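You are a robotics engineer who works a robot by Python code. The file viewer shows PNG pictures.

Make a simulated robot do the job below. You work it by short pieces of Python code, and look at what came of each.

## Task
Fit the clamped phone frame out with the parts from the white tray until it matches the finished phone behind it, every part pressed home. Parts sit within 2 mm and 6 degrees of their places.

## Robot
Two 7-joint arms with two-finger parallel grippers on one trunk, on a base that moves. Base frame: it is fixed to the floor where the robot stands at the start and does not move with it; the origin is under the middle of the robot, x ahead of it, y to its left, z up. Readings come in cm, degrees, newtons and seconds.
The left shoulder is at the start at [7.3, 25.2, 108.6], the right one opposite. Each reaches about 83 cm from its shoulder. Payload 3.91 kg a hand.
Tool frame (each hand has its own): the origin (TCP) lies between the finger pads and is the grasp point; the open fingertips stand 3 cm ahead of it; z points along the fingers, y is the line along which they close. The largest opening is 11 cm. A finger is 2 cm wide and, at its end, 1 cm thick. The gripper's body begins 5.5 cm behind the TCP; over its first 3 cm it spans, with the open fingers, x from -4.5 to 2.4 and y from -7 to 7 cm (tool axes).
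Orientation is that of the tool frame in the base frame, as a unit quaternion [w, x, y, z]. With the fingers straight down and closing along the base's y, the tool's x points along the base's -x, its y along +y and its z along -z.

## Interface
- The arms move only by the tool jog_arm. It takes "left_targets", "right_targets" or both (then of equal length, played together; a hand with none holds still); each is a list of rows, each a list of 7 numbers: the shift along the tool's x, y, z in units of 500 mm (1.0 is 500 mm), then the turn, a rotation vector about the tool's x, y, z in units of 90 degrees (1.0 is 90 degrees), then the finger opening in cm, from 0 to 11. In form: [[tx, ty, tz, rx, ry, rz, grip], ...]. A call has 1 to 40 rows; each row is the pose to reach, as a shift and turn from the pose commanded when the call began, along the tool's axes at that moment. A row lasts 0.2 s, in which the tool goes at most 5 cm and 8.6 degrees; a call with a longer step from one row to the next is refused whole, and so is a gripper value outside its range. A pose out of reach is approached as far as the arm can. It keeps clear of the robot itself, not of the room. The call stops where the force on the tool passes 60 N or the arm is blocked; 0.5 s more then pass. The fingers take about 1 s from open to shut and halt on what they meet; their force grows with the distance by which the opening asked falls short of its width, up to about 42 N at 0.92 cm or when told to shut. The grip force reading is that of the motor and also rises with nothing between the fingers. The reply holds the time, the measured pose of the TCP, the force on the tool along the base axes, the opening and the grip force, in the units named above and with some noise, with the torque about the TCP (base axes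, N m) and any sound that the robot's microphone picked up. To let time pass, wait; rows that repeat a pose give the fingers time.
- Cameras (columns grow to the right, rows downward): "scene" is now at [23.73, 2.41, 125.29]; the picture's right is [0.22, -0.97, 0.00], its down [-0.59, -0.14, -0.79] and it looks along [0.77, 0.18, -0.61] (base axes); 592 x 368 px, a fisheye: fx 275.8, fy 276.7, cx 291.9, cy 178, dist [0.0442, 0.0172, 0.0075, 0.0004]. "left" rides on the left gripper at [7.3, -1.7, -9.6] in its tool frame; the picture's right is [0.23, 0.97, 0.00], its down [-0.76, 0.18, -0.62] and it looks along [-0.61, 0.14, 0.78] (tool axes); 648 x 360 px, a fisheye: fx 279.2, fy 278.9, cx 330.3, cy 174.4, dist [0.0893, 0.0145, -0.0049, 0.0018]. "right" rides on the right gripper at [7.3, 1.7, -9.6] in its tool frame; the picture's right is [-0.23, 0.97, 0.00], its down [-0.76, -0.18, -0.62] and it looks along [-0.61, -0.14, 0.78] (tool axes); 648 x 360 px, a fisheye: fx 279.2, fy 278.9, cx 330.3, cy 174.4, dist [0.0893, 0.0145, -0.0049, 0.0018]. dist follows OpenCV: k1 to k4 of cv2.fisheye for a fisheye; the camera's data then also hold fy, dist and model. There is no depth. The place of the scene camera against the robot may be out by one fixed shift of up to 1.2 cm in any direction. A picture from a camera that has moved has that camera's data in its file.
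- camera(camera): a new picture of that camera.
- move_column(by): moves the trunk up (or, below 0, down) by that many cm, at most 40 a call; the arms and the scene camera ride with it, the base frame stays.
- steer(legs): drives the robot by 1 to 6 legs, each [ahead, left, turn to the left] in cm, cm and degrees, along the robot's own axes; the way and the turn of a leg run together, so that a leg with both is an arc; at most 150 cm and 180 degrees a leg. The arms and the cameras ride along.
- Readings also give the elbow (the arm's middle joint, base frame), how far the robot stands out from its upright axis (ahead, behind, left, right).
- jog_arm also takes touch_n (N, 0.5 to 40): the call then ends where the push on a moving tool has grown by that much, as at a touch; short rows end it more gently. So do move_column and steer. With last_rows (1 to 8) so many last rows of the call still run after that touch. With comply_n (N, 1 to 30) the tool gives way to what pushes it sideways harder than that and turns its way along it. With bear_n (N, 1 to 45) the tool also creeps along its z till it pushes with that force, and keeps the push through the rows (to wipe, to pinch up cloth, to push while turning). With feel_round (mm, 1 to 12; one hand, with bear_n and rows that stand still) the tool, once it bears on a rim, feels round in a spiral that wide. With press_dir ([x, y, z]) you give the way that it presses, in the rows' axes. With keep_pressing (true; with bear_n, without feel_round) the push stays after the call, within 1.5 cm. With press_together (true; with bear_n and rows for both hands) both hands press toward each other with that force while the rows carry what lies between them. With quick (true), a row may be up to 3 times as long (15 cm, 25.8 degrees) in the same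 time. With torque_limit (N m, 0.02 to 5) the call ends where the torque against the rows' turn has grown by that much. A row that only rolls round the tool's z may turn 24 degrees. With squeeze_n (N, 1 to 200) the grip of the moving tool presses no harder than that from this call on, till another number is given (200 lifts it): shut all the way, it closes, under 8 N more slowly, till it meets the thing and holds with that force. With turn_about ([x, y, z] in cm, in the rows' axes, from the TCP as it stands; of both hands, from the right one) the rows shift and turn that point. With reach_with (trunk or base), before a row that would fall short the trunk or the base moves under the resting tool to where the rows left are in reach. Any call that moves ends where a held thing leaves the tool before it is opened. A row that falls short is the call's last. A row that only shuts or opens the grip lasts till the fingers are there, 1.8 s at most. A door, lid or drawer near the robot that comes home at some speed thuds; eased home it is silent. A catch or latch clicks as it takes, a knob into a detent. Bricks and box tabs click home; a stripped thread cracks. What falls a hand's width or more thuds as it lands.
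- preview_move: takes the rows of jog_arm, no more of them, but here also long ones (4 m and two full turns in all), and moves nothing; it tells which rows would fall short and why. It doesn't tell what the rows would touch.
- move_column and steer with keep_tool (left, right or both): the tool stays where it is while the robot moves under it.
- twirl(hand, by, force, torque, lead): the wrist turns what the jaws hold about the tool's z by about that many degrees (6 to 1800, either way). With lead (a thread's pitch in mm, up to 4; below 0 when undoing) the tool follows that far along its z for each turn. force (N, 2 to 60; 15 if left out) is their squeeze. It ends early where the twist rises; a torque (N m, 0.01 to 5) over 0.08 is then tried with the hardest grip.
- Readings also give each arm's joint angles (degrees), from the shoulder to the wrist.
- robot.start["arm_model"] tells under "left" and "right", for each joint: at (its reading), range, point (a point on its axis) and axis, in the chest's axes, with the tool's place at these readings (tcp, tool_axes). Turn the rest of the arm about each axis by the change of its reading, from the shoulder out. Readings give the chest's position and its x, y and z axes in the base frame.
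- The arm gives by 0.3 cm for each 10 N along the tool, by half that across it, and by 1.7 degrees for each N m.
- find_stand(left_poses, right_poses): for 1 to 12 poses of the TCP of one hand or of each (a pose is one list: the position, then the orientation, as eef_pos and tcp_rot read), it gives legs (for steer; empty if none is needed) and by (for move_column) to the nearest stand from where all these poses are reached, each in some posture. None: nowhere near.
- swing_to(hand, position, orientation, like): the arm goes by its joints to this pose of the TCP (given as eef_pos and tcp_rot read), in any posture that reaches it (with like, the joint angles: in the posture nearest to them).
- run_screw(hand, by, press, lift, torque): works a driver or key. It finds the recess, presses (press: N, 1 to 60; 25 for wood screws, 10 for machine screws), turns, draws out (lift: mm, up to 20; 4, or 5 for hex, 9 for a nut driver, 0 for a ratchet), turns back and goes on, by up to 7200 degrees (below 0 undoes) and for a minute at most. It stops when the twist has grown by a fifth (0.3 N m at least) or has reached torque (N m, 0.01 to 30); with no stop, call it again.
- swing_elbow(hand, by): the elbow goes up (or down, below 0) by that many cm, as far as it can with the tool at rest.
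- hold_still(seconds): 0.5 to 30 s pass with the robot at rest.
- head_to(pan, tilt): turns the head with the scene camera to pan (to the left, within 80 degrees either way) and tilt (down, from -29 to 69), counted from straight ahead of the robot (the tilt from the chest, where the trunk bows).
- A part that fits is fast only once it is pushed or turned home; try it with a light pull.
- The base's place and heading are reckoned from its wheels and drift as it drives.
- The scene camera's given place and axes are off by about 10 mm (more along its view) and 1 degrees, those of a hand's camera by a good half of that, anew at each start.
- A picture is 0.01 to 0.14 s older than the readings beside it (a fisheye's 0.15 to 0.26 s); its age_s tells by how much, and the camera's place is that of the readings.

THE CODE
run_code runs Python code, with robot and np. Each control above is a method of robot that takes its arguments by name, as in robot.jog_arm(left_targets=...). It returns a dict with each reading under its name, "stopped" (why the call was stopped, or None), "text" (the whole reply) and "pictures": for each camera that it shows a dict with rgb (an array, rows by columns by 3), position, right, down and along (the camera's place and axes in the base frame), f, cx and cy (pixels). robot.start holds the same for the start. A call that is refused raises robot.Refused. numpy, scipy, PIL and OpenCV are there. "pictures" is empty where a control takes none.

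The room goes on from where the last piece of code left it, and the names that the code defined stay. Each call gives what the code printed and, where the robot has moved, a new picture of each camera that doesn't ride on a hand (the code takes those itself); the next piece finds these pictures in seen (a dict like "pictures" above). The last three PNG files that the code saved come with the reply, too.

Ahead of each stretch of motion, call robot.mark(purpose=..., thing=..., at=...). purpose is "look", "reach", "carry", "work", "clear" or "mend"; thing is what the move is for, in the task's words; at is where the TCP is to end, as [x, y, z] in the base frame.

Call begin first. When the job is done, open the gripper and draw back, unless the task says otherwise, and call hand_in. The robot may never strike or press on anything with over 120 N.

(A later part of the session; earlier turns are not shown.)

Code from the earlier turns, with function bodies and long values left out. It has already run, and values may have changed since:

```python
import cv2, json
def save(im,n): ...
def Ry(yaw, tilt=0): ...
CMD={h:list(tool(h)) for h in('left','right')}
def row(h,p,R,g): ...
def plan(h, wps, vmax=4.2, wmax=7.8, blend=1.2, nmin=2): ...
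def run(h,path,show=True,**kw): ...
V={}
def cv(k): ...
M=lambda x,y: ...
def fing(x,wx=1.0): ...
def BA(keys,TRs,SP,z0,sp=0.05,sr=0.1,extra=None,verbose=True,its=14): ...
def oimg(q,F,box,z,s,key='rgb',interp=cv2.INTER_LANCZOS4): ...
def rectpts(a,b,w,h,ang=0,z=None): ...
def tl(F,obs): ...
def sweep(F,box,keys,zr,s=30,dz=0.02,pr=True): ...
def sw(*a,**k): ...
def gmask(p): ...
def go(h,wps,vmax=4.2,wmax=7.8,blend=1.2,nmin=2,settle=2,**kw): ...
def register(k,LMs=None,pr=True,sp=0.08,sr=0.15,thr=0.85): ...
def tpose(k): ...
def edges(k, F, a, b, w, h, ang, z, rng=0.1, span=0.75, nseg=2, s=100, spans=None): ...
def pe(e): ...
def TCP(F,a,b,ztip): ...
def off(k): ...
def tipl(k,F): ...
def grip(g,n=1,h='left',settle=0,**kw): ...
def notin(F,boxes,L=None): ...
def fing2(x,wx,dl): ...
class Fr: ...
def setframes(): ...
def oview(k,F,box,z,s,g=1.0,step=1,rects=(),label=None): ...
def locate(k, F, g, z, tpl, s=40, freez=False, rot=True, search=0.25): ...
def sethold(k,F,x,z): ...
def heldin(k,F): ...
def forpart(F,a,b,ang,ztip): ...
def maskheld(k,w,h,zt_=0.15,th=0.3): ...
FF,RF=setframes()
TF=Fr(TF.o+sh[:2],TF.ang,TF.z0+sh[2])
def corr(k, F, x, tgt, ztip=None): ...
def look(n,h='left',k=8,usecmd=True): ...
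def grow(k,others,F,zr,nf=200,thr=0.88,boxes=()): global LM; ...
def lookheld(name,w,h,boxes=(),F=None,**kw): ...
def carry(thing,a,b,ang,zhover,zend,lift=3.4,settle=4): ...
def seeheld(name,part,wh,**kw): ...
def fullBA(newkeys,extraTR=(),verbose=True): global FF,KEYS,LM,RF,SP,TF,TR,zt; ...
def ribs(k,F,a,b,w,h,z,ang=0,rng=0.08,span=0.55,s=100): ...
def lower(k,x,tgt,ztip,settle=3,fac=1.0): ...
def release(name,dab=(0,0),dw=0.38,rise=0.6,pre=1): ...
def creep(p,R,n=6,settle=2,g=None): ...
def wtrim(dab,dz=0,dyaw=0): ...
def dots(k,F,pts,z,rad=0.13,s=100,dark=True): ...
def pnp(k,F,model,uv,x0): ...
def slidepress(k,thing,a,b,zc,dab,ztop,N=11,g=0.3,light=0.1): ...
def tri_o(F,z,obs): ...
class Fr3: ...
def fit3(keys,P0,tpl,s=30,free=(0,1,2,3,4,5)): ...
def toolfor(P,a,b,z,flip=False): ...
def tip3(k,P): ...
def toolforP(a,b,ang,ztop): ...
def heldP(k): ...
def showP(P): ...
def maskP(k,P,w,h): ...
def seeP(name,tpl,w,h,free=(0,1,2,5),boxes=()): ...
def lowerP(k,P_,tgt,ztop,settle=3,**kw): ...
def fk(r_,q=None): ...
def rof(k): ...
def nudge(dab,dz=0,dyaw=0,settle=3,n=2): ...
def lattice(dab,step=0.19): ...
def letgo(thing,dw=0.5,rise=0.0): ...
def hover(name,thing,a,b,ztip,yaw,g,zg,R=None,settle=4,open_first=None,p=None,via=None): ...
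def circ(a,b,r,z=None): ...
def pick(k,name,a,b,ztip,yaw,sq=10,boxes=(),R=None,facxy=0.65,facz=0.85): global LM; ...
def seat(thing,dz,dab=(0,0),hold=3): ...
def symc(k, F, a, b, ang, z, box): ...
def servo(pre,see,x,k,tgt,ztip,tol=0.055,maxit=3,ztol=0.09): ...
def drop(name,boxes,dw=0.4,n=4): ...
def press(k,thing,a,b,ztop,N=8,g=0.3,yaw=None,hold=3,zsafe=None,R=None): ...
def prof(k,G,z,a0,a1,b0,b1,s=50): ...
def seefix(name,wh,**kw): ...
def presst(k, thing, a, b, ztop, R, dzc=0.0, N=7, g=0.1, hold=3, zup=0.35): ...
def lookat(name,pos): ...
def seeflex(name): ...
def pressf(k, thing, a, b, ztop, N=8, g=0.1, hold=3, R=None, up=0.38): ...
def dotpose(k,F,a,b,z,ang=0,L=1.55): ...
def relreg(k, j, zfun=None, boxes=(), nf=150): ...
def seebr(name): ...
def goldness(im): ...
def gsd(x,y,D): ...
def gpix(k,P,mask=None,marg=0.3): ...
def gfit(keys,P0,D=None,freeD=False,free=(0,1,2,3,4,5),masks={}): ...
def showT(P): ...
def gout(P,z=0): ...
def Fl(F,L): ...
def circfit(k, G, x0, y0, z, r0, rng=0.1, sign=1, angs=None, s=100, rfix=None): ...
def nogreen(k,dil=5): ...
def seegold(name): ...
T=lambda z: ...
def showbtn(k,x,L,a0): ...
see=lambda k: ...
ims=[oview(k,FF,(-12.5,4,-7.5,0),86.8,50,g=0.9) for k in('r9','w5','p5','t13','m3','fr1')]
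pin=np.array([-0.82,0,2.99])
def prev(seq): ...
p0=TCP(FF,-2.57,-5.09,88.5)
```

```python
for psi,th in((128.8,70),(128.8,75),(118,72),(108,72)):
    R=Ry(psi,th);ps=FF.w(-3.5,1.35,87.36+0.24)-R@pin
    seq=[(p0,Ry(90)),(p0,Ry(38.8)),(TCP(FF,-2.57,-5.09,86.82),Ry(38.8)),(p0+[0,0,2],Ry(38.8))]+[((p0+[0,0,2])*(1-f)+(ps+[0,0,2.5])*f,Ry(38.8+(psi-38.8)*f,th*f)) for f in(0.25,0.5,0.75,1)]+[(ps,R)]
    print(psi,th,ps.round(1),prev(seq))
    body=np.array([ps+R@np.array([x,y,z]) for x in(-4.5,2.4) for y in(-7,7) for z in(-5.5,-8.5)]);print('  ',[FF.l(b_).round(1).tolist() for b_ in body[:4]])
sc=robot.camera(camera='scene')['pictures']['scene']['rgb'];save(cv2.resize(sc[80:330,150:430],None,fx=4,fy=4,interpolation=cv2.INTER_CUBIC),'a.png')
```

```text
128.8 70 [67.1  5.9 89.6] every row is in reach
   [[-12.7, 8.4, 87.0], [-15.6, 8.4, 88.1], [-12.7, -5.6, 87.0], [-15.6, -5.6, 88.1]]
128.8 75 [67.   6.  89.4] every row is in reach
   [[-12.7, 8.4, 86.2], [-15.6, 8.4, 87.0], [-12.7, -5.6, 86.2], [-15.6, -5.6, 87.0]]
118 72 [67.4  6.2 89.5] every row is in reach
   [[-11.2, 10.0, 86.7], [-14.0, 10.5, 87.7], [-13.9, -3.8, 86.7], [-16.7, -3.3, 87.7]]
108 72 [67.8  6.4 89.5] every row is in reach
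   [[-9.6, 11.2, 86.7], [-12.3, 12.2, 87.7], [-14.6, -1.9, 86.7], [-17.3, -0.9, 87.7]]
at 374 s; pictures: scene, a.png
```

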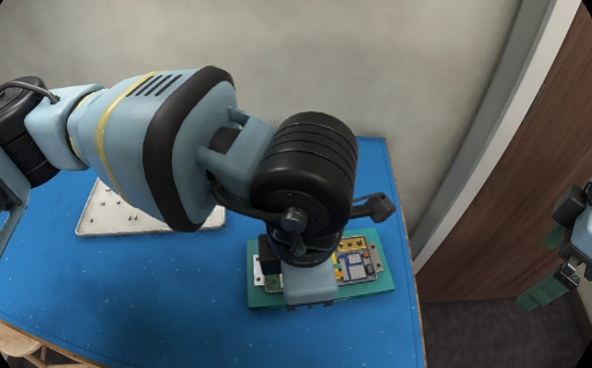

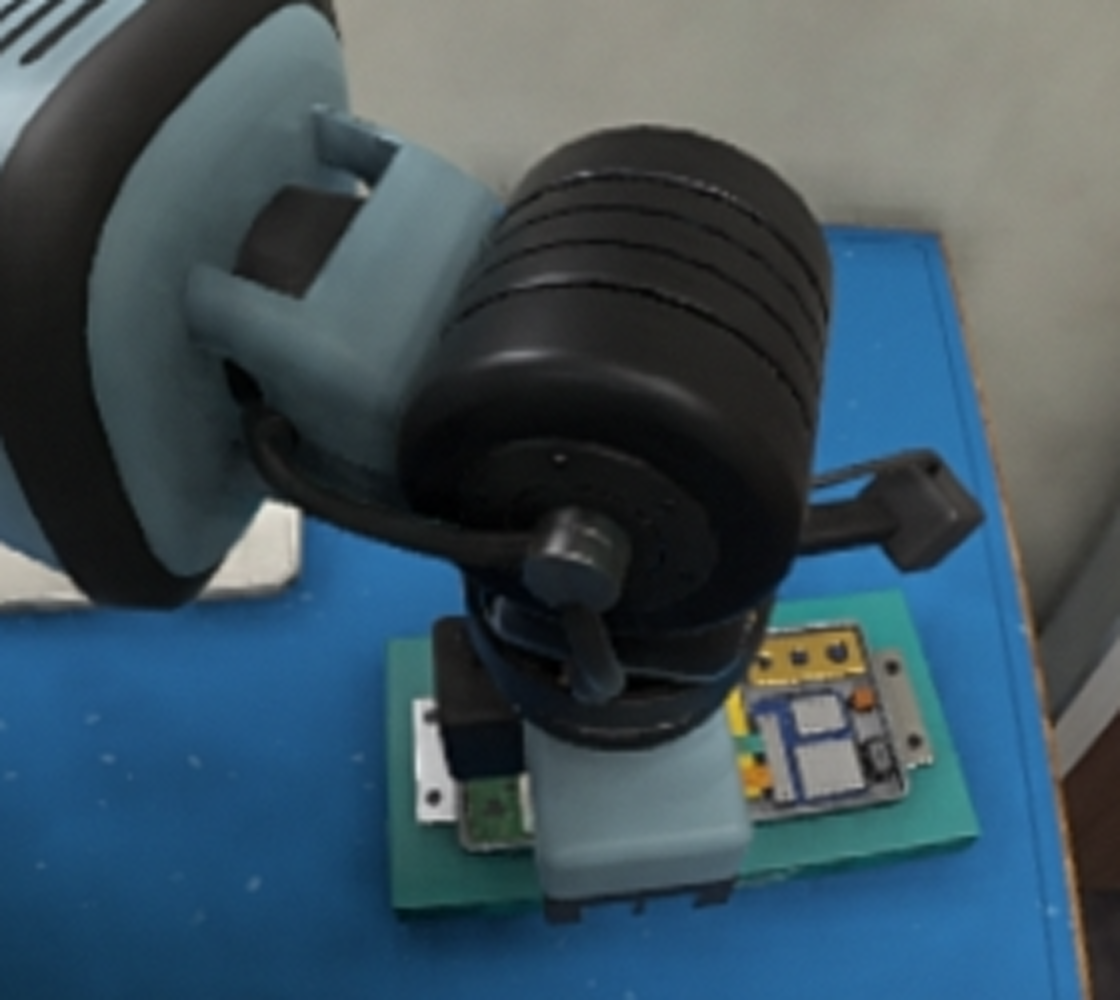

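```python
robot.mark(purpose='mend',thing='red button',at=TCP(FF,-2.57,-5.09,86.85).round(1).tolist())
c,cR=CMD['left']
r=go('left',[(c+[0,0,0.6],None,None),(TCP(FF,-2.6,-5.0,88.15),38.8,1.8),(TCP(FF,-2.57,-5.09,87.7),38.8,1.8)],blend=0.8,settle=4,squeeze_n=200)
look('r10');register('r10');print(tipl('r10',FF))
save(np.hstack([oview(k,FF,(-4.5,-0.5,-6.3,-3.2),86.98,190,g=0.8,rects=[(-2.57,-4.28,1.2,0.44,0),rectpts(-2.57,-4.28,1.2,0.44,0,86.68)]) for k in('r10','r9')]),'a.png')
```

```text
t=377.3 cmd [64.21 -0.81 90.9 ] 38.8 cam [64.04 -0.85 90.9 ] 39.0 [0.   0.01] meas [64.14, -0.84, 90.99] F [0.6, -0.3, 1.3] w 1.77 0.0
    ["left joints allow a turn about the tool's z of: [100.0, -240.0]"]
r10: n=34 med=0.19 bad=2 tool [64.2   -0.859 90.923] 39.01 tilt [-0.07  0.06] | vis-cmd [-0.009 -0.045  0.023] vis-cam [-0.009 -0.045  0.023] tip-cmd [-0.013 -0.042  0.023]
(array([-2.545, -5.126, 87.723]), np.float64(0.21))
at 377 s; pictures: scene, a.png
```

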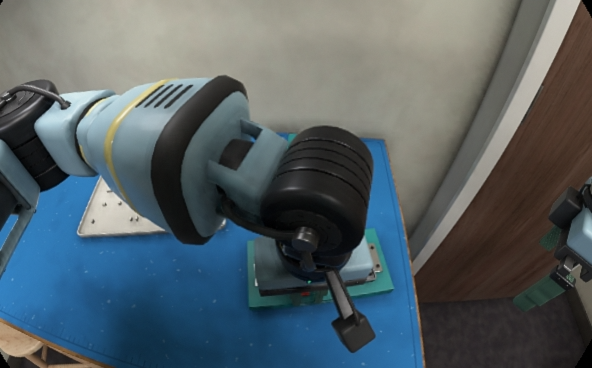

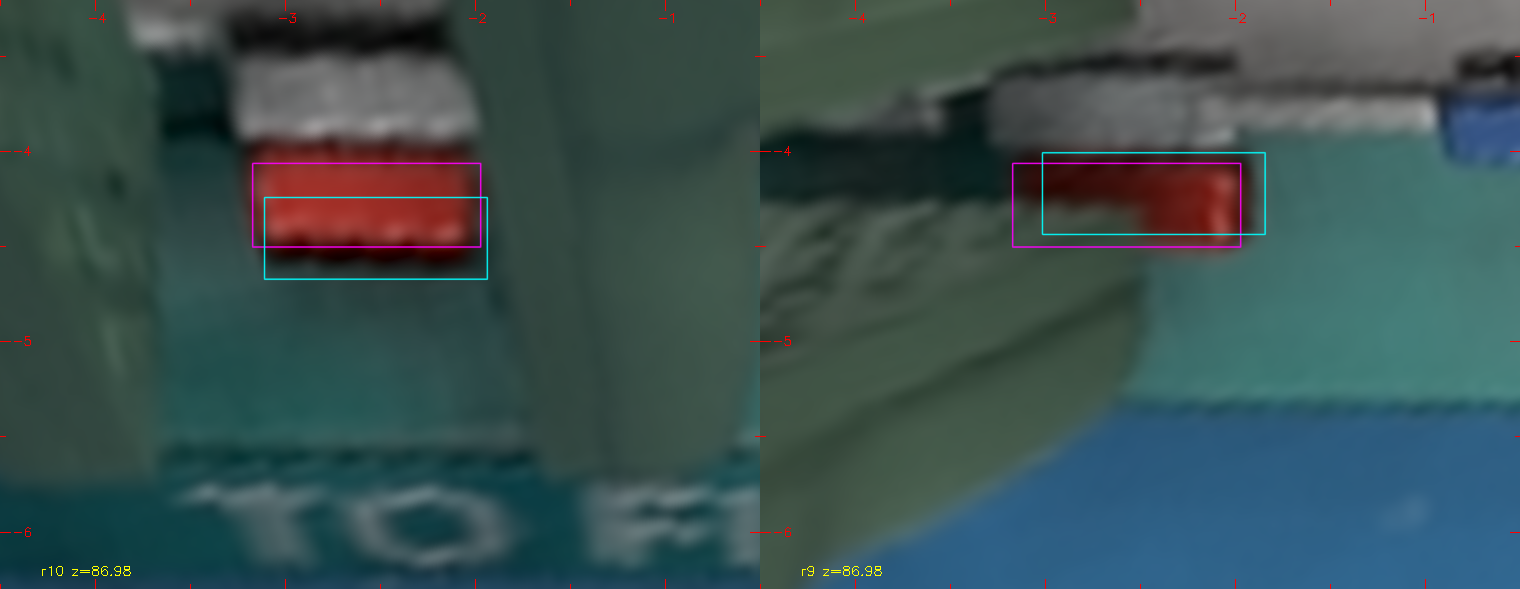

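```python
d,_=off('r10');p=TCP(FF,-2.585,-5.09,86.88)-d*[0.7,0.7,0]
r=go('left',[(np.r_[p[:2],p[2]+0.5],None,None),(p,None,None)],vmax=0.7,blend=1.0,settle=3);print(r.get('left_mean force'))
look('r11');register('r11');print(tipl('r11',FF))
save(oview('r11',FF,(-5,0,-6.5,-3),86.98,220,g=0.8,rects=[(-2.585,-4.25,1.2,0.5,0),rectpts(-2.585,-4.25,1.2,0.5,0,86.68)]),'a.png')
```

```text
t=378.6 cmd [64.21 -0.77 90.08] 38.8 cam [64.14 -0.63 90.09] 39.01 [-0.04  0.14] meas [64.22, -0.79, 90.17] F [-0.4, -0.9, -0.3] w 1.77 0.2
    ["left joints allow a turn about the tool's z of: [100.0, -240.0]"]
[-0.22, 0.2, 0.13]
r11: n=26 med=0.22 bad=1 tool [64.23  -0.782 90.053] 39.02 tilt [0.06 0.1 ] | vis-cmd [ 0.021 -0.008 -0.027] vis-cam [ 0.021 -0.008 -0.027] tip-cmd [ 0.024 -0.003 -0.027]
(array([-2.585, -5.048, 86.853]), np.float64(0.21))
at 379 s; pictures: scene, a.png
```

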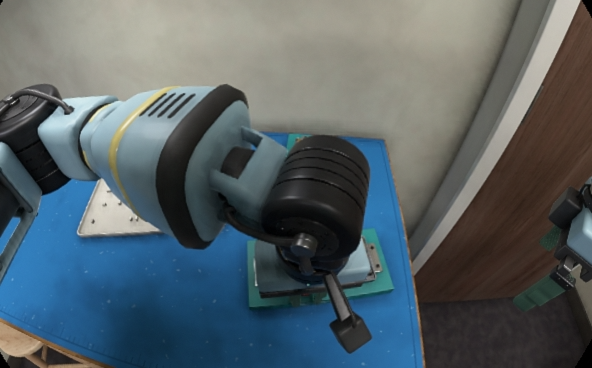

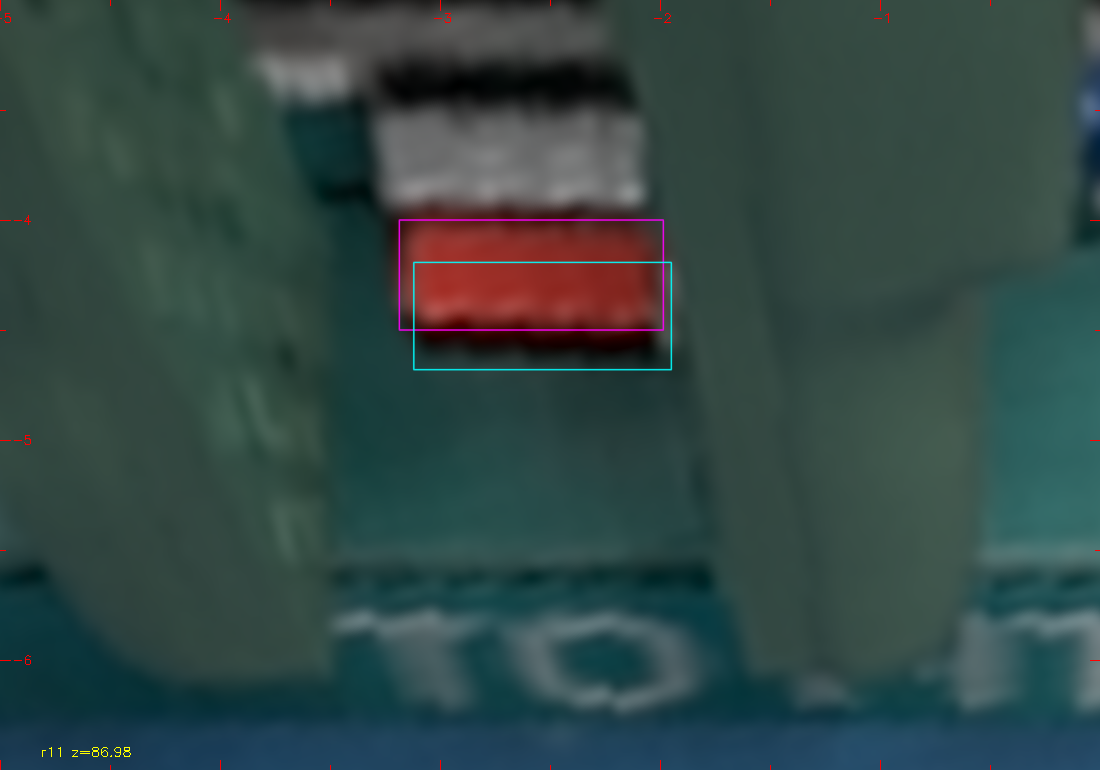

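```python
c,cR=CMD['left'];r=run('left',[(c,cR,0)]*3,squeeze_n=10)
look('r12');register('r12');print(tipl('r12',FF))
save(oview('r12',FF,(-5,0,-6.5,-3),86.98,220,g=0.8,rects=[(-2.585,-4.25,1.2,0.5,0),rectpts(-2.585,-4.25,1.2,0.5,0,86.68)]),'a.png')
```

```text
t=379.8 cmd [64.21 -0.77 90.08] 38.8 cam [64.14 -0.64 90.1 ] 39.0 [-0.03  0.15] meas [64.23, -0.8, 90.19] F [-0.3, -0.2, 0.4] w 1.1 14.4
    ["left joints allow a turn about the tool's z of: [100.0, -240.0]"]
r12: n=28 med=0.23 bad=2 tool [64.242 -0.791 90.09 ] 39.06 tilt [0.05 0.11] | vis-cmd [ 0.033 -0.018  0.01 ] vis-cam [ 0.033 -0.018  0.01 ] tip-cmd [ 0.035 -0.012  0.01 ]
(array([-2.571, -5.044, 86.89 ]), np.float64(0.26))
at 380 s; pictures: scene, a.png
```

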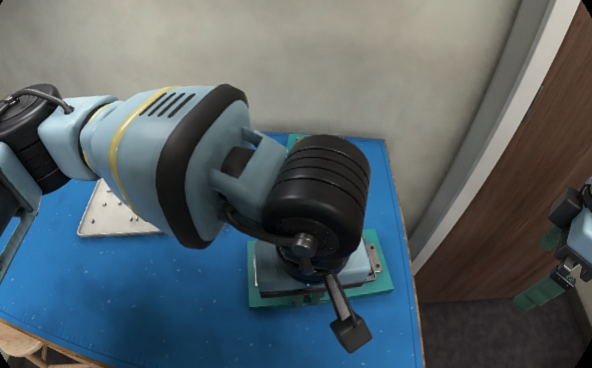

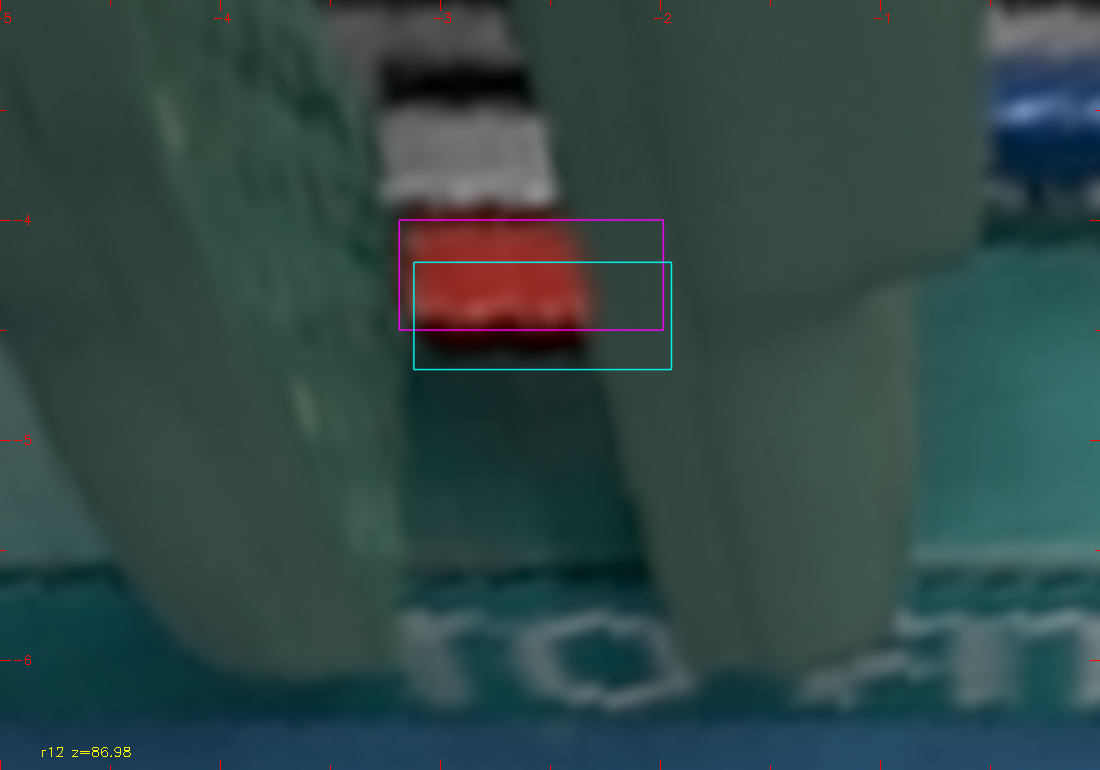

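```python
pe_=np.array([-1.05,0,3.17]);c,cR=CMD['left'];e0=c+cR@pe_;e1=FF.w(-3.55,1.35,87.36)
R1=Ry(128.8,73);robot.mark(purpose='mend',thing='red button',at=(e1-R1@pe_).round(1).tolist())
wps=[(c+[0,0,1.6],None,None)]
for f,h in((0.25,2.6),(0.5,2.6),(0.75,2.2),(1,1.3)):
    R=Ry(38.8+90*f,73*f);e=np.r_[e0[:2]*(1-f)+e1[:2]*f,e1[2]+h];wps.append((e-R@pe_,R,None))
wps.append((e1+[0,0,0.75]-R1@pe_,R1,None))
path=plan('left',wps,wmax=7.0,blend=1.2);print(len(path))
for p,R,g in path[::3]:
    body=np.array([p+R@np.array([x,y,z]) for x in(-4.5,2.4) for y in(-7,7) for z in(-5.5,-8.5)]);print(FF.l(body[body[:,2].argmin()]).round(1),end=' ')
print(robot.preview_move(left_targets=[row('left',*w) for w in path])['text'])
r=run('left',path+[path[-1]]*4);print(r['left_joint angles'],r['left_elbow'])
look('r13');register('r13',sp=0.15,sr=0.3);tp,tR=tpose('r13');print('edge',FF.l(tp+tR@pe_).round(3))
save(V['r13']['rgb'],'a.png');save(oview('r13',FF,(-6,1,-1.5,4),87.36,150,g=0.8),'b.png')
```

```text
20
[ 4.4 -0.6 96.3] [-10.9   0.   97. ] [-12.3   0.   96.4] [-13.6  -0.7  94.9] [-14.3  -2.2  92.7] [-14.1  -4.   90.3] [-12.9  -5.6  87.9] every row is in reach
t=384.7 cmd [66.91  6.11 90.24] 128.8 cam [66.75  5.95 90.16] 128.86 [ 34.48 -42.68] meas [66.76, 6.03, 90.21] F [0.6, -0.2, 0.3] w 1.1 14.9
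    ["left joints allow a turn about the tool's z of: [140.0, -360.0]"]
[85.7, 54.6, -79.0, 125.4, -87.3, 16.0, -29.7] [31.15, 39.27, 98.64]
r13: n=37 med=0.20 bad=3 tool [66.811  5.981 90.173] 128.92 tilt [ 34.51 -42.65] | vis-cmd [-0.096 -0.128 -0.068] vis-cam [-0.096 -0.128 -0.068] tip-cmd [-0.087 -0.125 -0.055]
edge [-3.502  1.208 88.054]
at 385 s; pictures: scene, a.png, b.png
```

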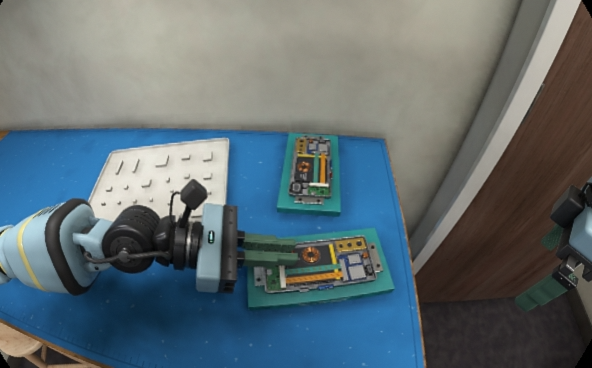

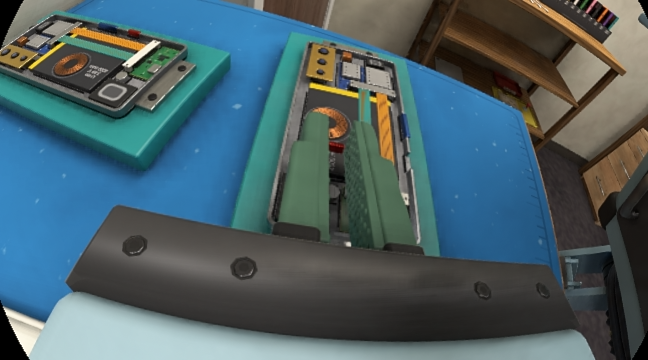

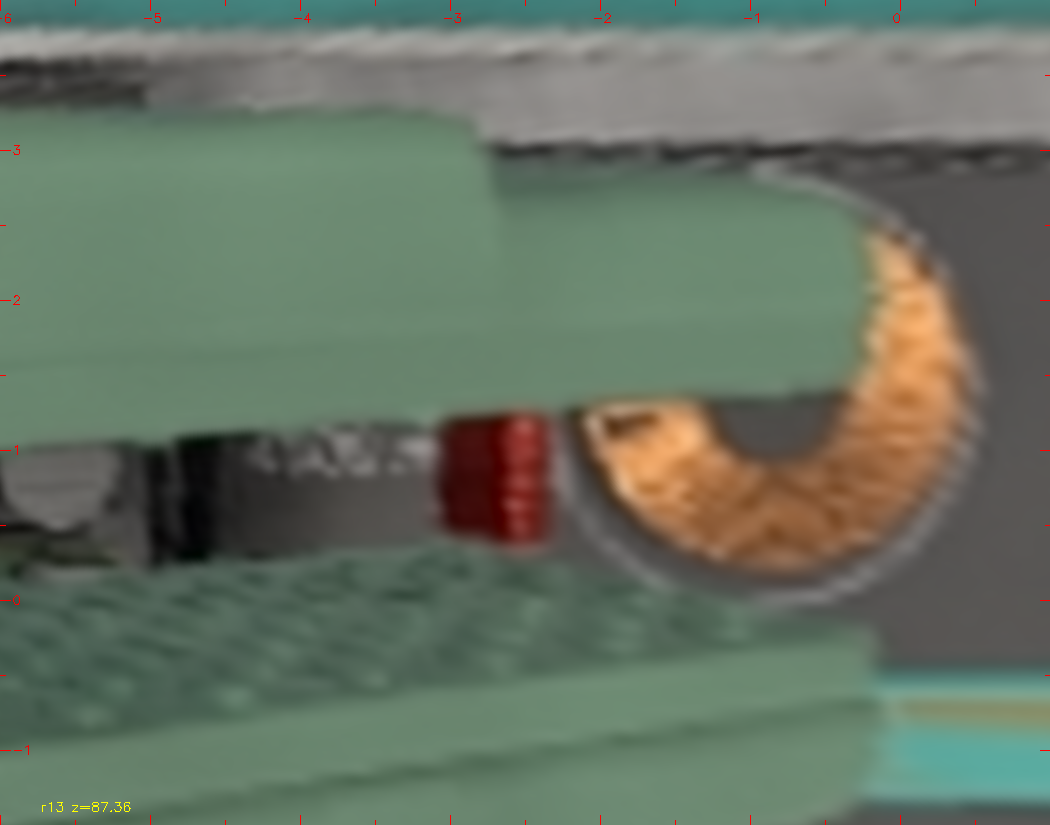

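```python
c,cR=CMD['left'];p=c+np.r_[FF.M@np.array([0,0.15]),-0.68]
r=run('left',[(np.r_[p[:2],c[2]+(p[2]-c[2])*f],cR,0) for f in(0.15,0.45,0.75,0.92,1,1,1,1)]);print(r.get('left_mean force'))
look('r14');register('r14',sp=0.15,sr=0.3);tp,tR=tpose('r14');print('edge',FF.l(tp+tR@pe_).round(3))
save(oview('r14',FF,(-6,1,-1.5,4),87.36,150,g=0.8),'b.png')
```

```text
t=386.4 cmd [67.02  6.2  89.56] 128.8 cam [66.86  6.33 89.5 ] 128.92 [ 34.52 -42.67] meas [66.91, 6.23, 89.61] F [-0.1, 0.3, 1.5] w 1.1 15.0
    ["left joints allow a turn about the tool's z of: [140.0, -360.0]"]
[0.33, 0.45, 2.37]
r14: n=32 med=0.15 bad=0 tool [66.984  6.215 89.495] 128.95 tilt [ 34.55 -42.62] | vis-cmd [-0.04   0.013 -0.066] vis-cam [-0.04   0.013 -0.066] tip-cmd [-0.028  0.017 -0.052]
edge [-3.576  1.493 87.377]
at 386 s; pictures: scene, b.png
```

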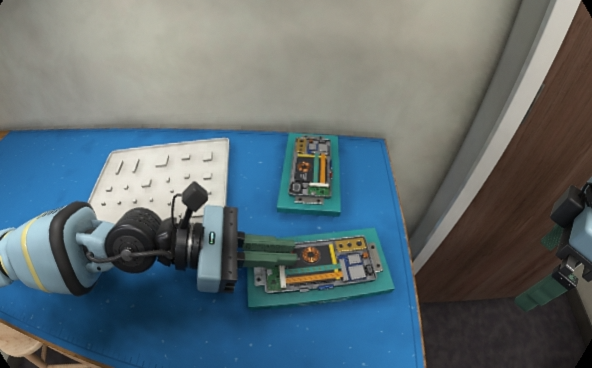

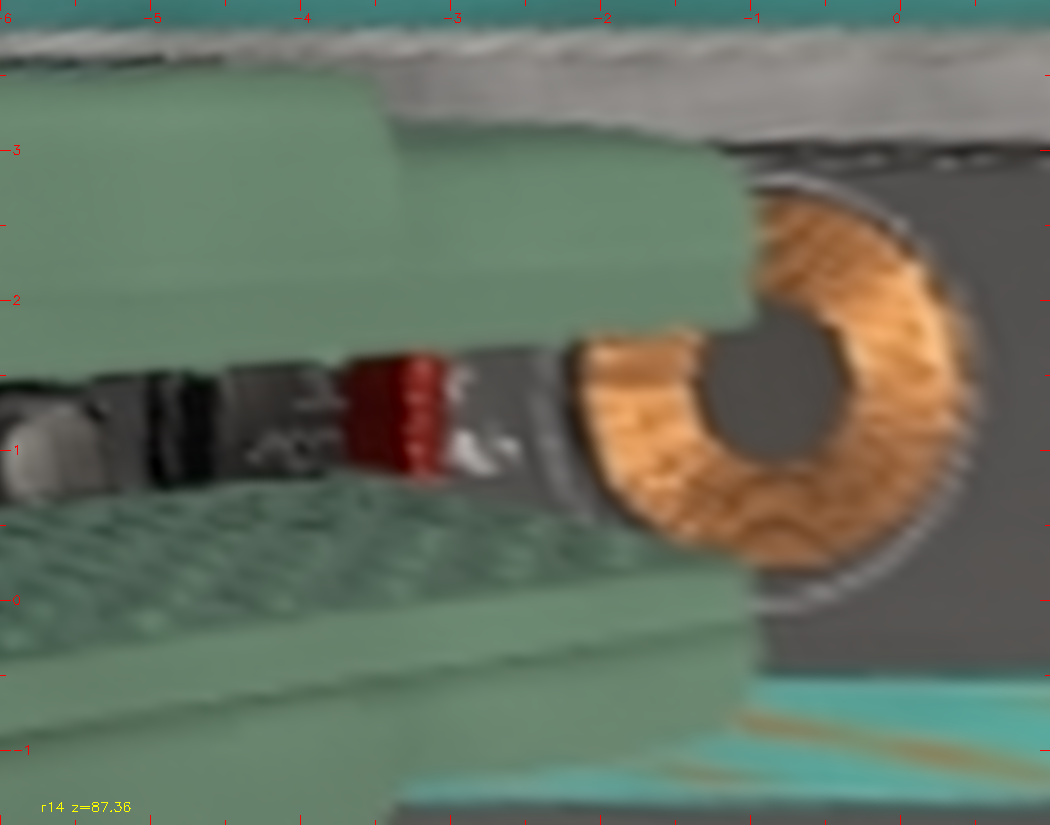

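```python
c,cR=CMD['left'];r=run('left',[(c,cR,1.6)]*5);print(r.get('left_mean force'))
look('r15');register('r15',sp=0.15,sr=0.3)
save(np.hstack([oview(k,FF,(-5,-2,0,3),87.36,220,g=0.7,rects=[rectpts(-3.73,1.49,0.3,1.2,0,87.36),rectpts(-3.73,1.49,0.3,1.2,0,87.86)]) for k in('r14','r15')]),'b.png')
```

```text
t=387.8 cmd [67.02  6.2  89.56] 128.8 cam [66.91  6.14 89.5 ] 128.85 [ 34.41 -42.6 ] meas [66.9, 6.23, 89.58] F [0.2, 0.2, -0.4] w 1.61 0.1
    ["left joints allow a turn about the tool's z of: [140.0, -360.0]"]
[0.25, 0.2, 0.98]
r15: n=33 med=0.15 bad=0 tool [66.969  6.219 89.454] 128.94 tilt [ 34.49 -42.53] | vis-cmd [-0.055  0.017 -0.107] vis-cam [-0.055  0.017 -0.107] tip-cmd [-0.046  0.026 -0.112]
at 388 s; pictures: scene, b.png
```

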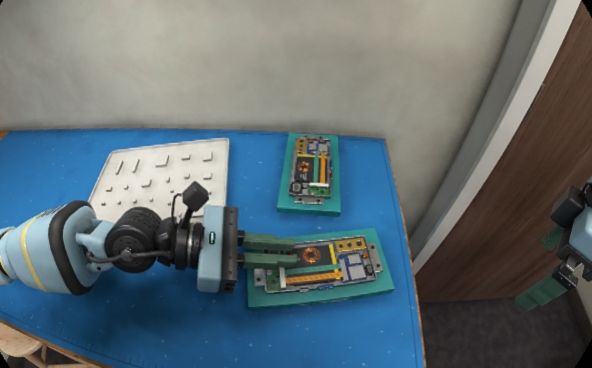

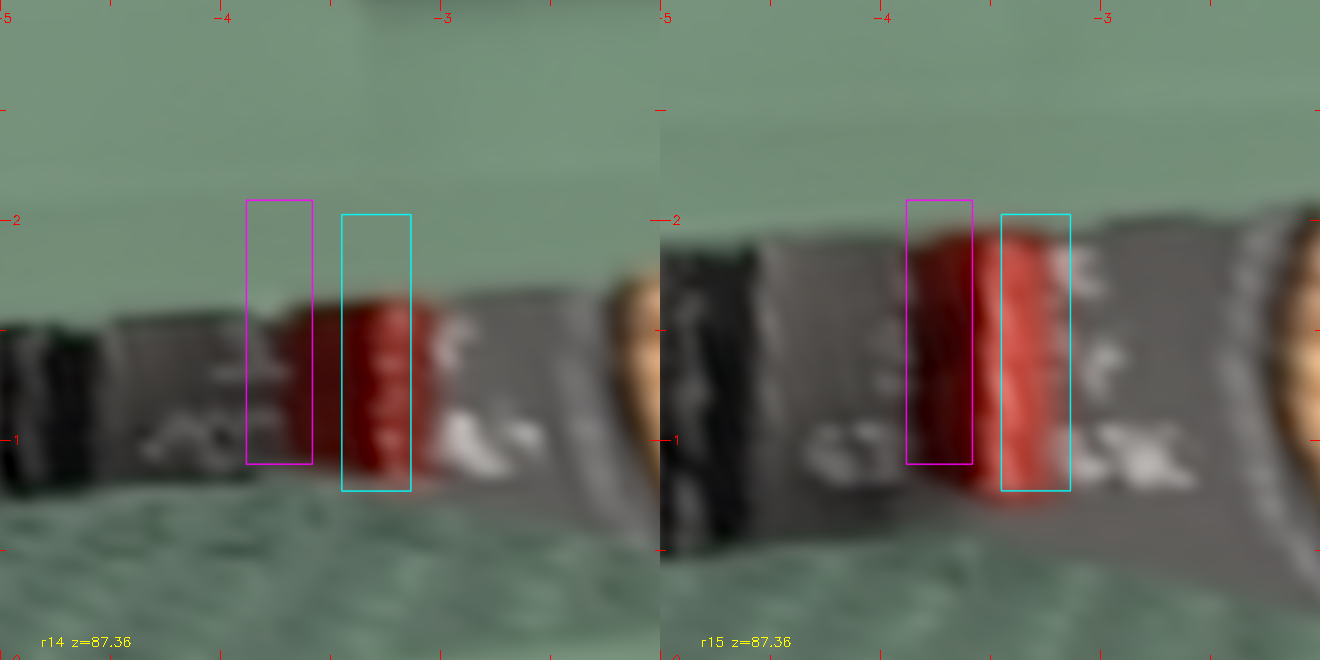

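```python
c,cR=CMD['left'];tip=np.array([0,0,3.0]);e0=c+cR@tip;e1=FF.w(-3.72,0.92,88.45)
robot.mark(purpose='mend',thing='red button',at=TCP(FF,-3.72,0.92,87.72).round(1).tolist())
wps=[(c+[0,0,1.0],None,None)]
for f,h in((0.25,1.5),(0.5,1.3),(0.75,1.0),(1,0.5)):
    R=Ry(128.8+90*f,73*(1-f));e=np.r_[e0[:2]*(1-f)+e1[:2]*f,e1[2]+h];wps.append((e-R@tip,R,1.6 if f<0.6 else 1.1))
wps.append((e1-R@tip,R,1.1))
path=plan('left',wps,wmax=7.0,blend=0.8);print(len(path),robot.preview_move(left_targets=[row('left',*w) for w in path])['text'])
r=run('left',path+[path[-1]]*4);print(r['left_joint angles'],r['left_elbow'])
look('r16');register('r16');print(tipl('r16',FF))
save(np.hstack([oview(k,FF,(-5,-2.2,0,3),87.8,220,g=0.7,rects=[rectpts(-3.72,1.42,0.3,1.2,0,87.36),rectpts(-3.72,1.42,0.3,1.2,0,87.8)]) for k in('r16','r15')]),'b.png')
save(np.vstack([oview(k,FF,(-3.6,2.2,-4.6,-3.0),87.5,220,g=0.7) for k in('r10','r9','r13')]+[oview('ref2',RF,(-3.6,2.2,-4.6,-3.0),87.5,220,g=0.7)]),'a.png')
print([FF.l(cv(k)['position']).round(1) for k in('r10','r9','r13','r16')],RF.l(cv('ref2')['position']).round(1),RF.l(cv('ref1')['position']).round(1))
```

```text
19 every row is in reach
t=393.2 cmd [68.17  3.85 91.65] -141.2 cam [67.98  3.74 91.42] -141.24 [-0.22 -0.11] meas [68.16, 3.87, 91.49] F [-0.1, -0.3, 0.1] w 1.3 0.0
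    ["left joints allow a turn about the tool's z of: [270.0, -70.0]"]
[111.5, 18.4, -80.5, 108.2, -95.0, 98.9, 101.4] [51.3, 29.62, 106.19]
r16: n=50 med=0.33 bad=9 tool [68.211  3.769 91.526] -141.16 tilt [-0.14  0.11] | vis-cmd [ 0.039 -0.079 -0.124] vis-cam [ 0.039 -0.079 -0.124] tip-cmd [ 0.032 -0.073 -0.124]
(array([-3.643,  0.899, 88.326]), np.float64(-179.96))
[array([ -0.5, -11.9,  99.8]), array([ 3.6, -1.6, 99.6]), array([-13. ,   3.2,  99.1]), array([ -5.7,   7.7, 100.4])] [  2.7  -7.7 101.9] [  4.   -4.1 103.8]
at 393 s; pictures: scene, b.png, a.png
```

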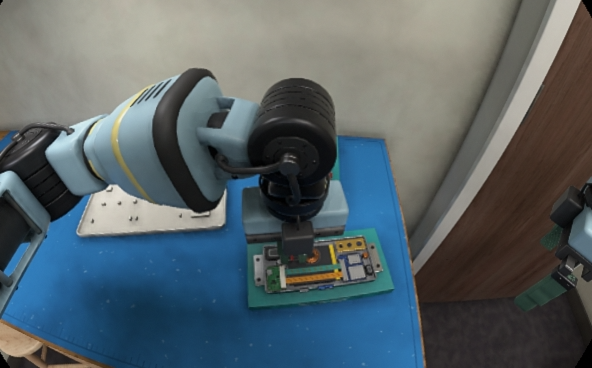

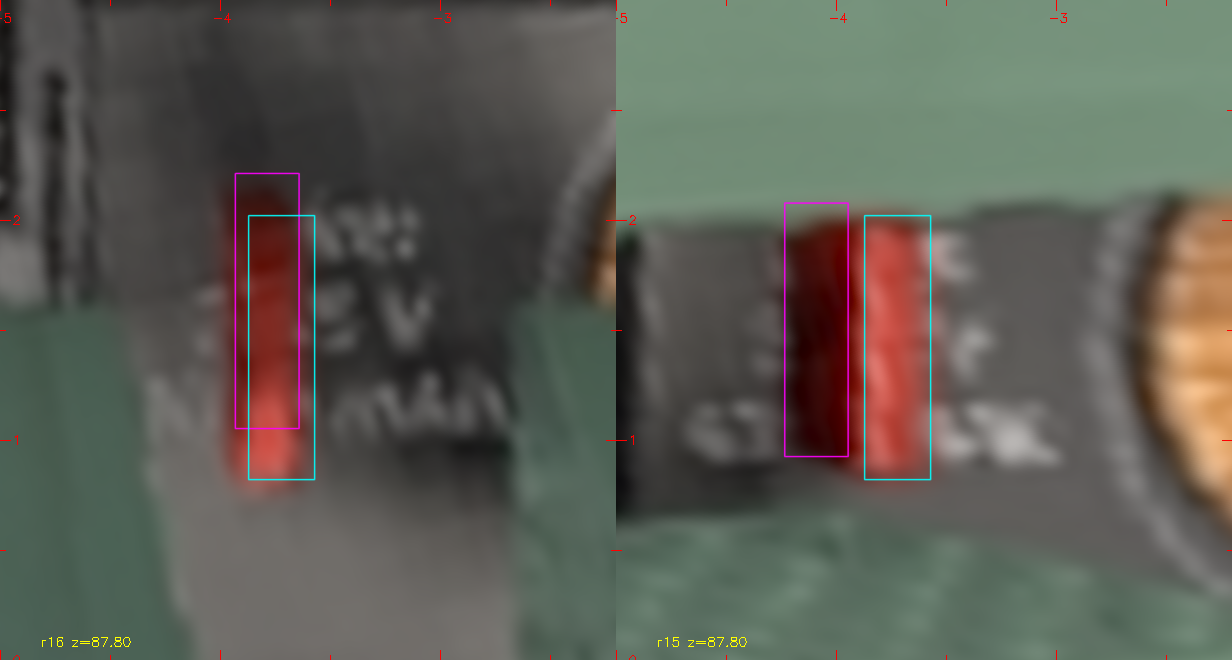

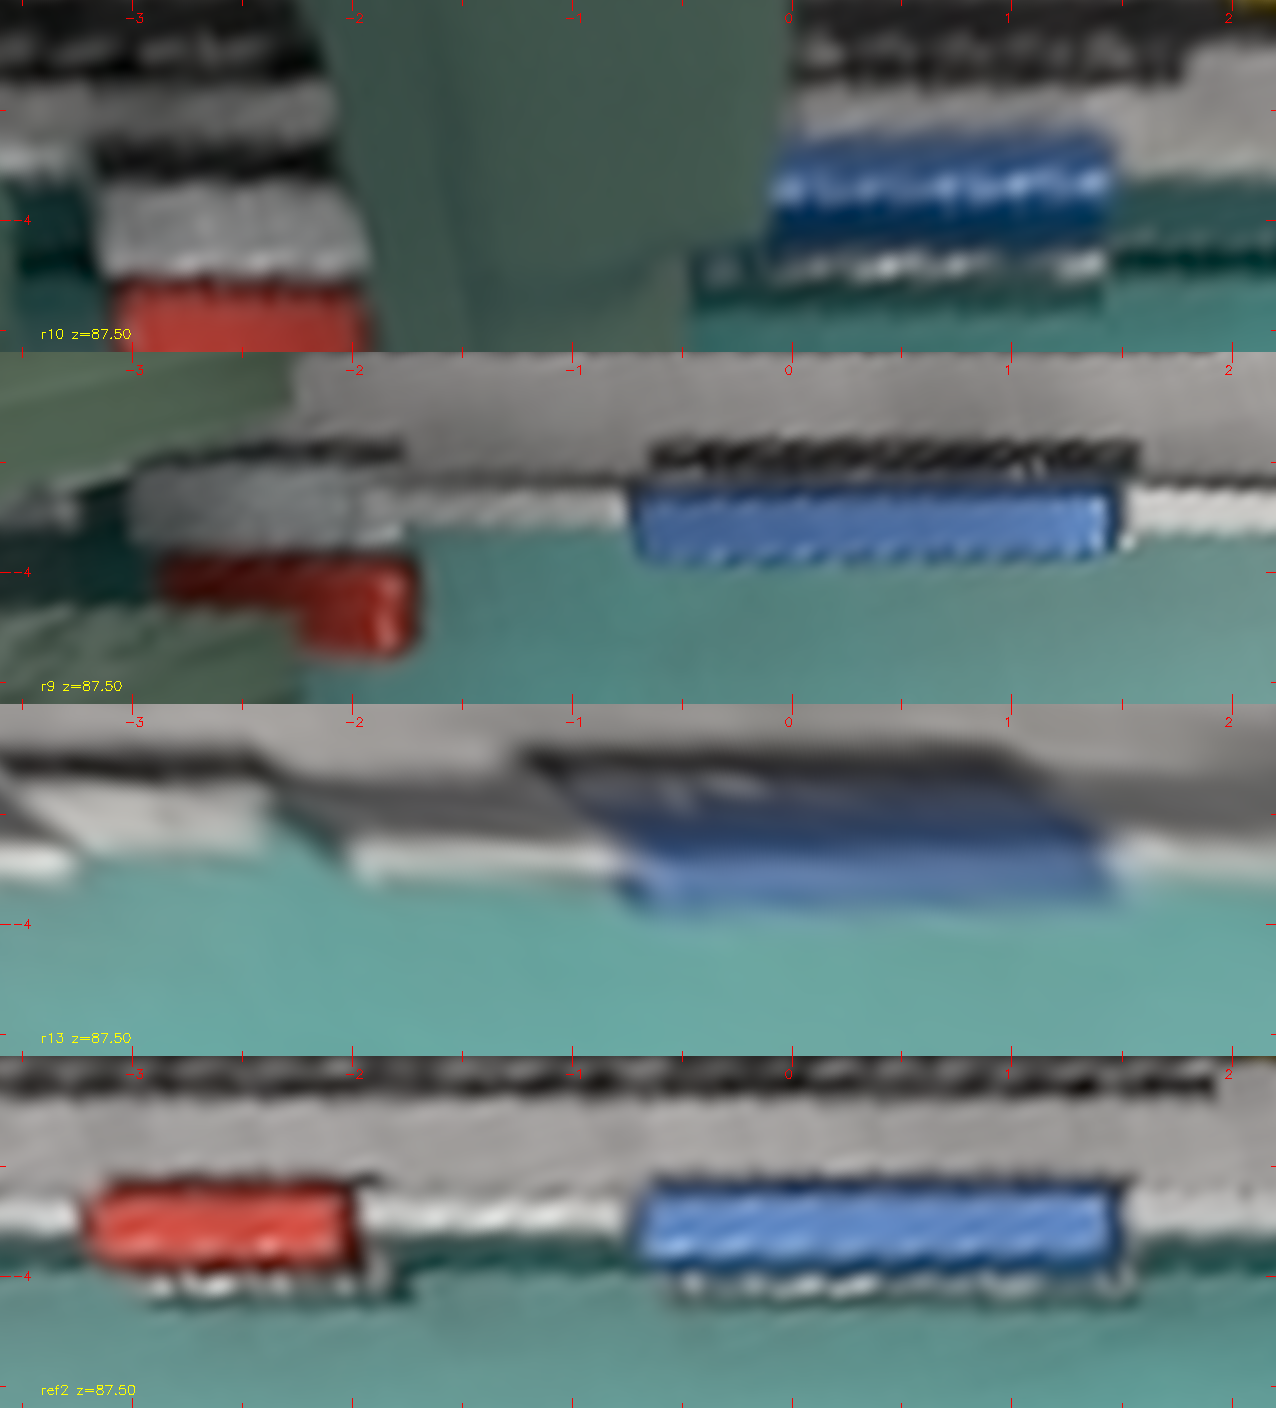

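```python
print(list(V.keys())[-20:])
look('r17');register('r17',notin(FF,[(-4.5,-3,0.3,2.5)]));print(tipl('r17',FF))
save(cv2.resize(V['r17']['rgb'].astype(np.float32),None,fx=2,fy=2,interpolation=cv2.INTER_CUBIC),'a.png')
im=oview('r17',FF,(-5.6,-1.6,-0.6,3.2),87.8,240,g=0.8,rects=[rectpts(-3.77,1.4,0.3,1.2,0,87.8),rectpts(-3.77,1.4,0.3,1.2,0,87.36)])
save(im,'b.png')
```

```text
['u9b', 'u10', 'r1', 'r2', 'r3', 'r4', 'r5', 'r60', 'r61', 'r62', 'r7', 'r8', 'r9', 'r10', 'r11', 'r12', 'r13', 'r14', 'r15', 'r16']
r17: n=50 med=0.33 bad=9 tool [68.211  3.769 91.525] -141.16 tilt [-0.14  0.11] | vis-cmd [ 0.039 -0.079 -0.124] vis-cam [ 0.039 -0.079 -0.124] tip-cmd [ 0.032 -0.073 -0.124]
(array([-3.643,  0.899, 88.326]), np.float64(-179.96))
at 393 s; pictures: a.png, b.png
```

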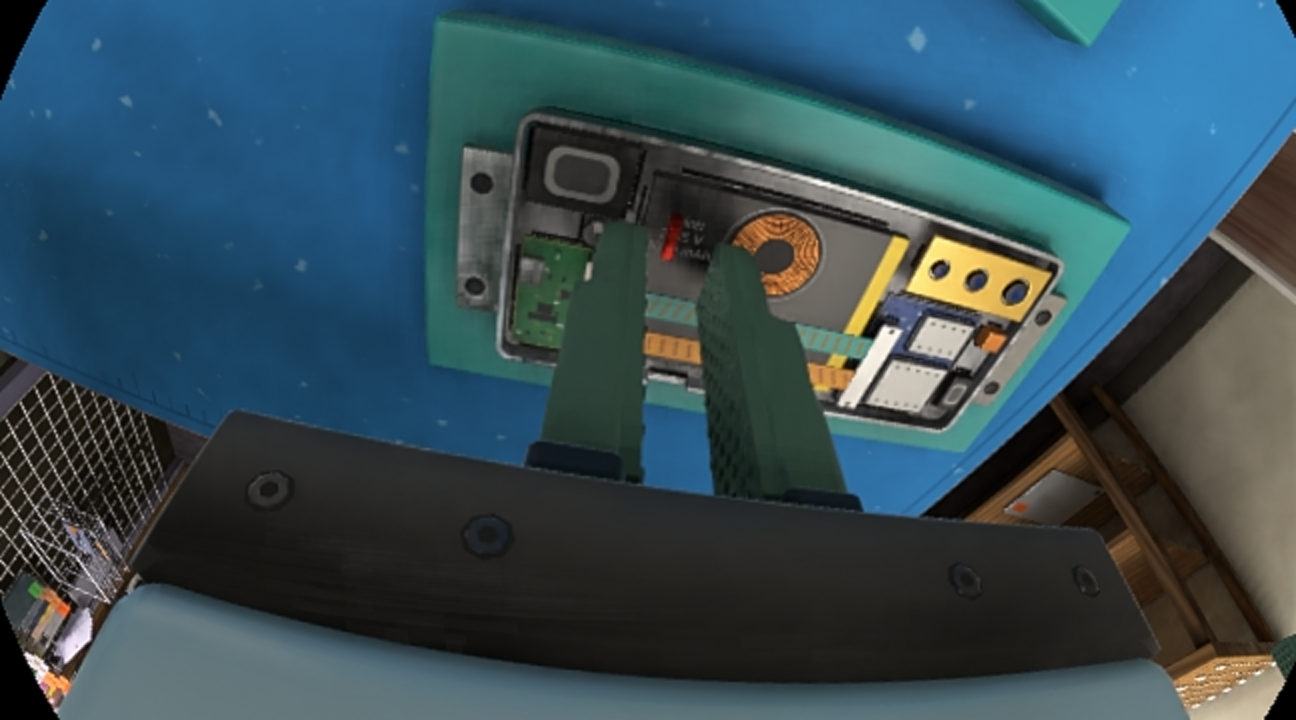

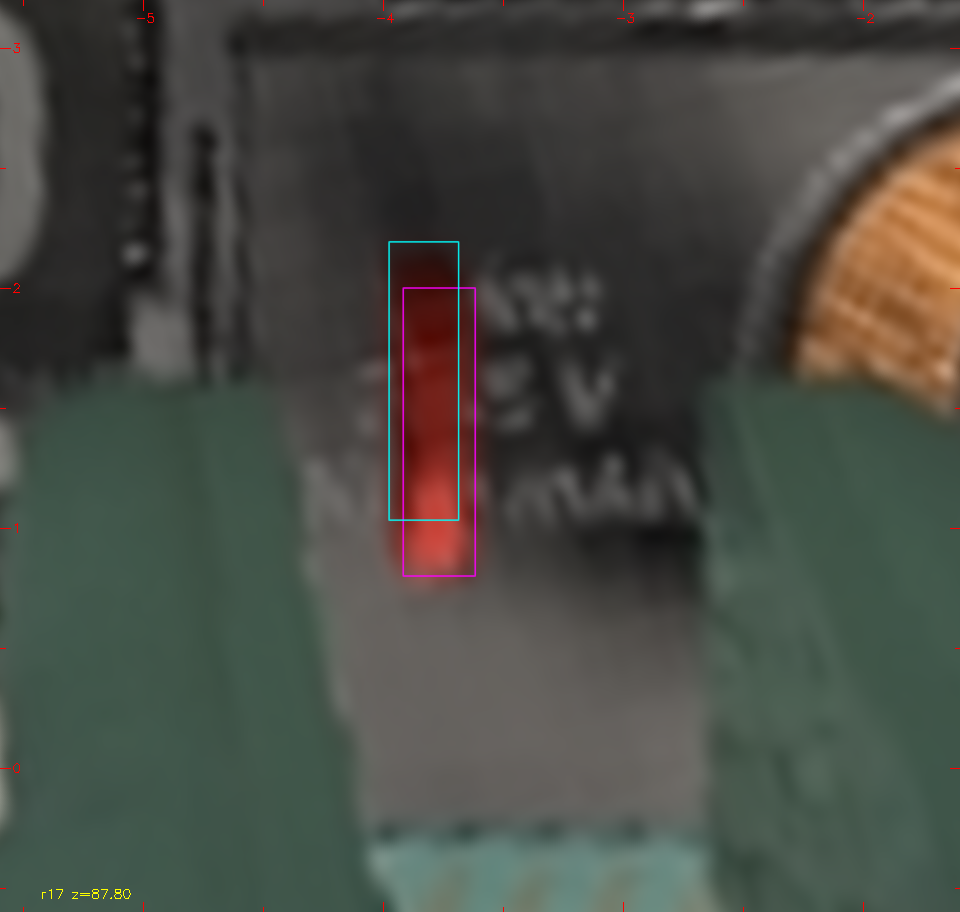

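```python
robot.mark(purpose='mend',thing='red button',at=TCP(FF,-3.77,0.9,87.75).round(1).tolist())
d=lattice(np.array([-3.77+3.643,0.0]))
r=nudge(d,87.76-88.326,0,settle=4,n=3)
look('r18');register('r18',notin(FF,[(-4.5,-3,0.3,2.5)]));print(tipl('r18',FF))
im=oview('r18',FF,(-5.6,-1.6,-0.6,3.2),87.8,240,g=0.8,rects=[rectpts(-3.77,1.4,0.3,1.2,0,87.8),rectpts(-3.77,1.4,0.3,1.2,0,87.36)])
save(im,'b.png')
```

```text
lattice (1, 1) gives [-0.11  -0.003] wanted [-0.127  0.   ]
t=394.7 cmd [68.11  3.92 91.08] -141.2 cam [68.06  3.88 91.07] -141.19 [-0.14 -0.01] meas [68.03, 3.92, 91.13] F [0.1, 0.2, 0.7] w 1.08 0.1
    ["left joints allow a turn about the tool's z of: [270.0, -70.0]"]
r18: n=47 med=0.38 bad=10 tool [68.142  3.89  91.094] -141.17 tilt [-0.13  0.08] | vis-cmd [ 0.032 -0.032  0.011] vis-cam [ 0.032 -0.032  0.011] tip-cmd [ 0.026 -0.028  0.011]
(array([-3.779,  0.92 , 87.895]), np.float64(-179.98))
at 395 s; pictures: scene, b.png
```

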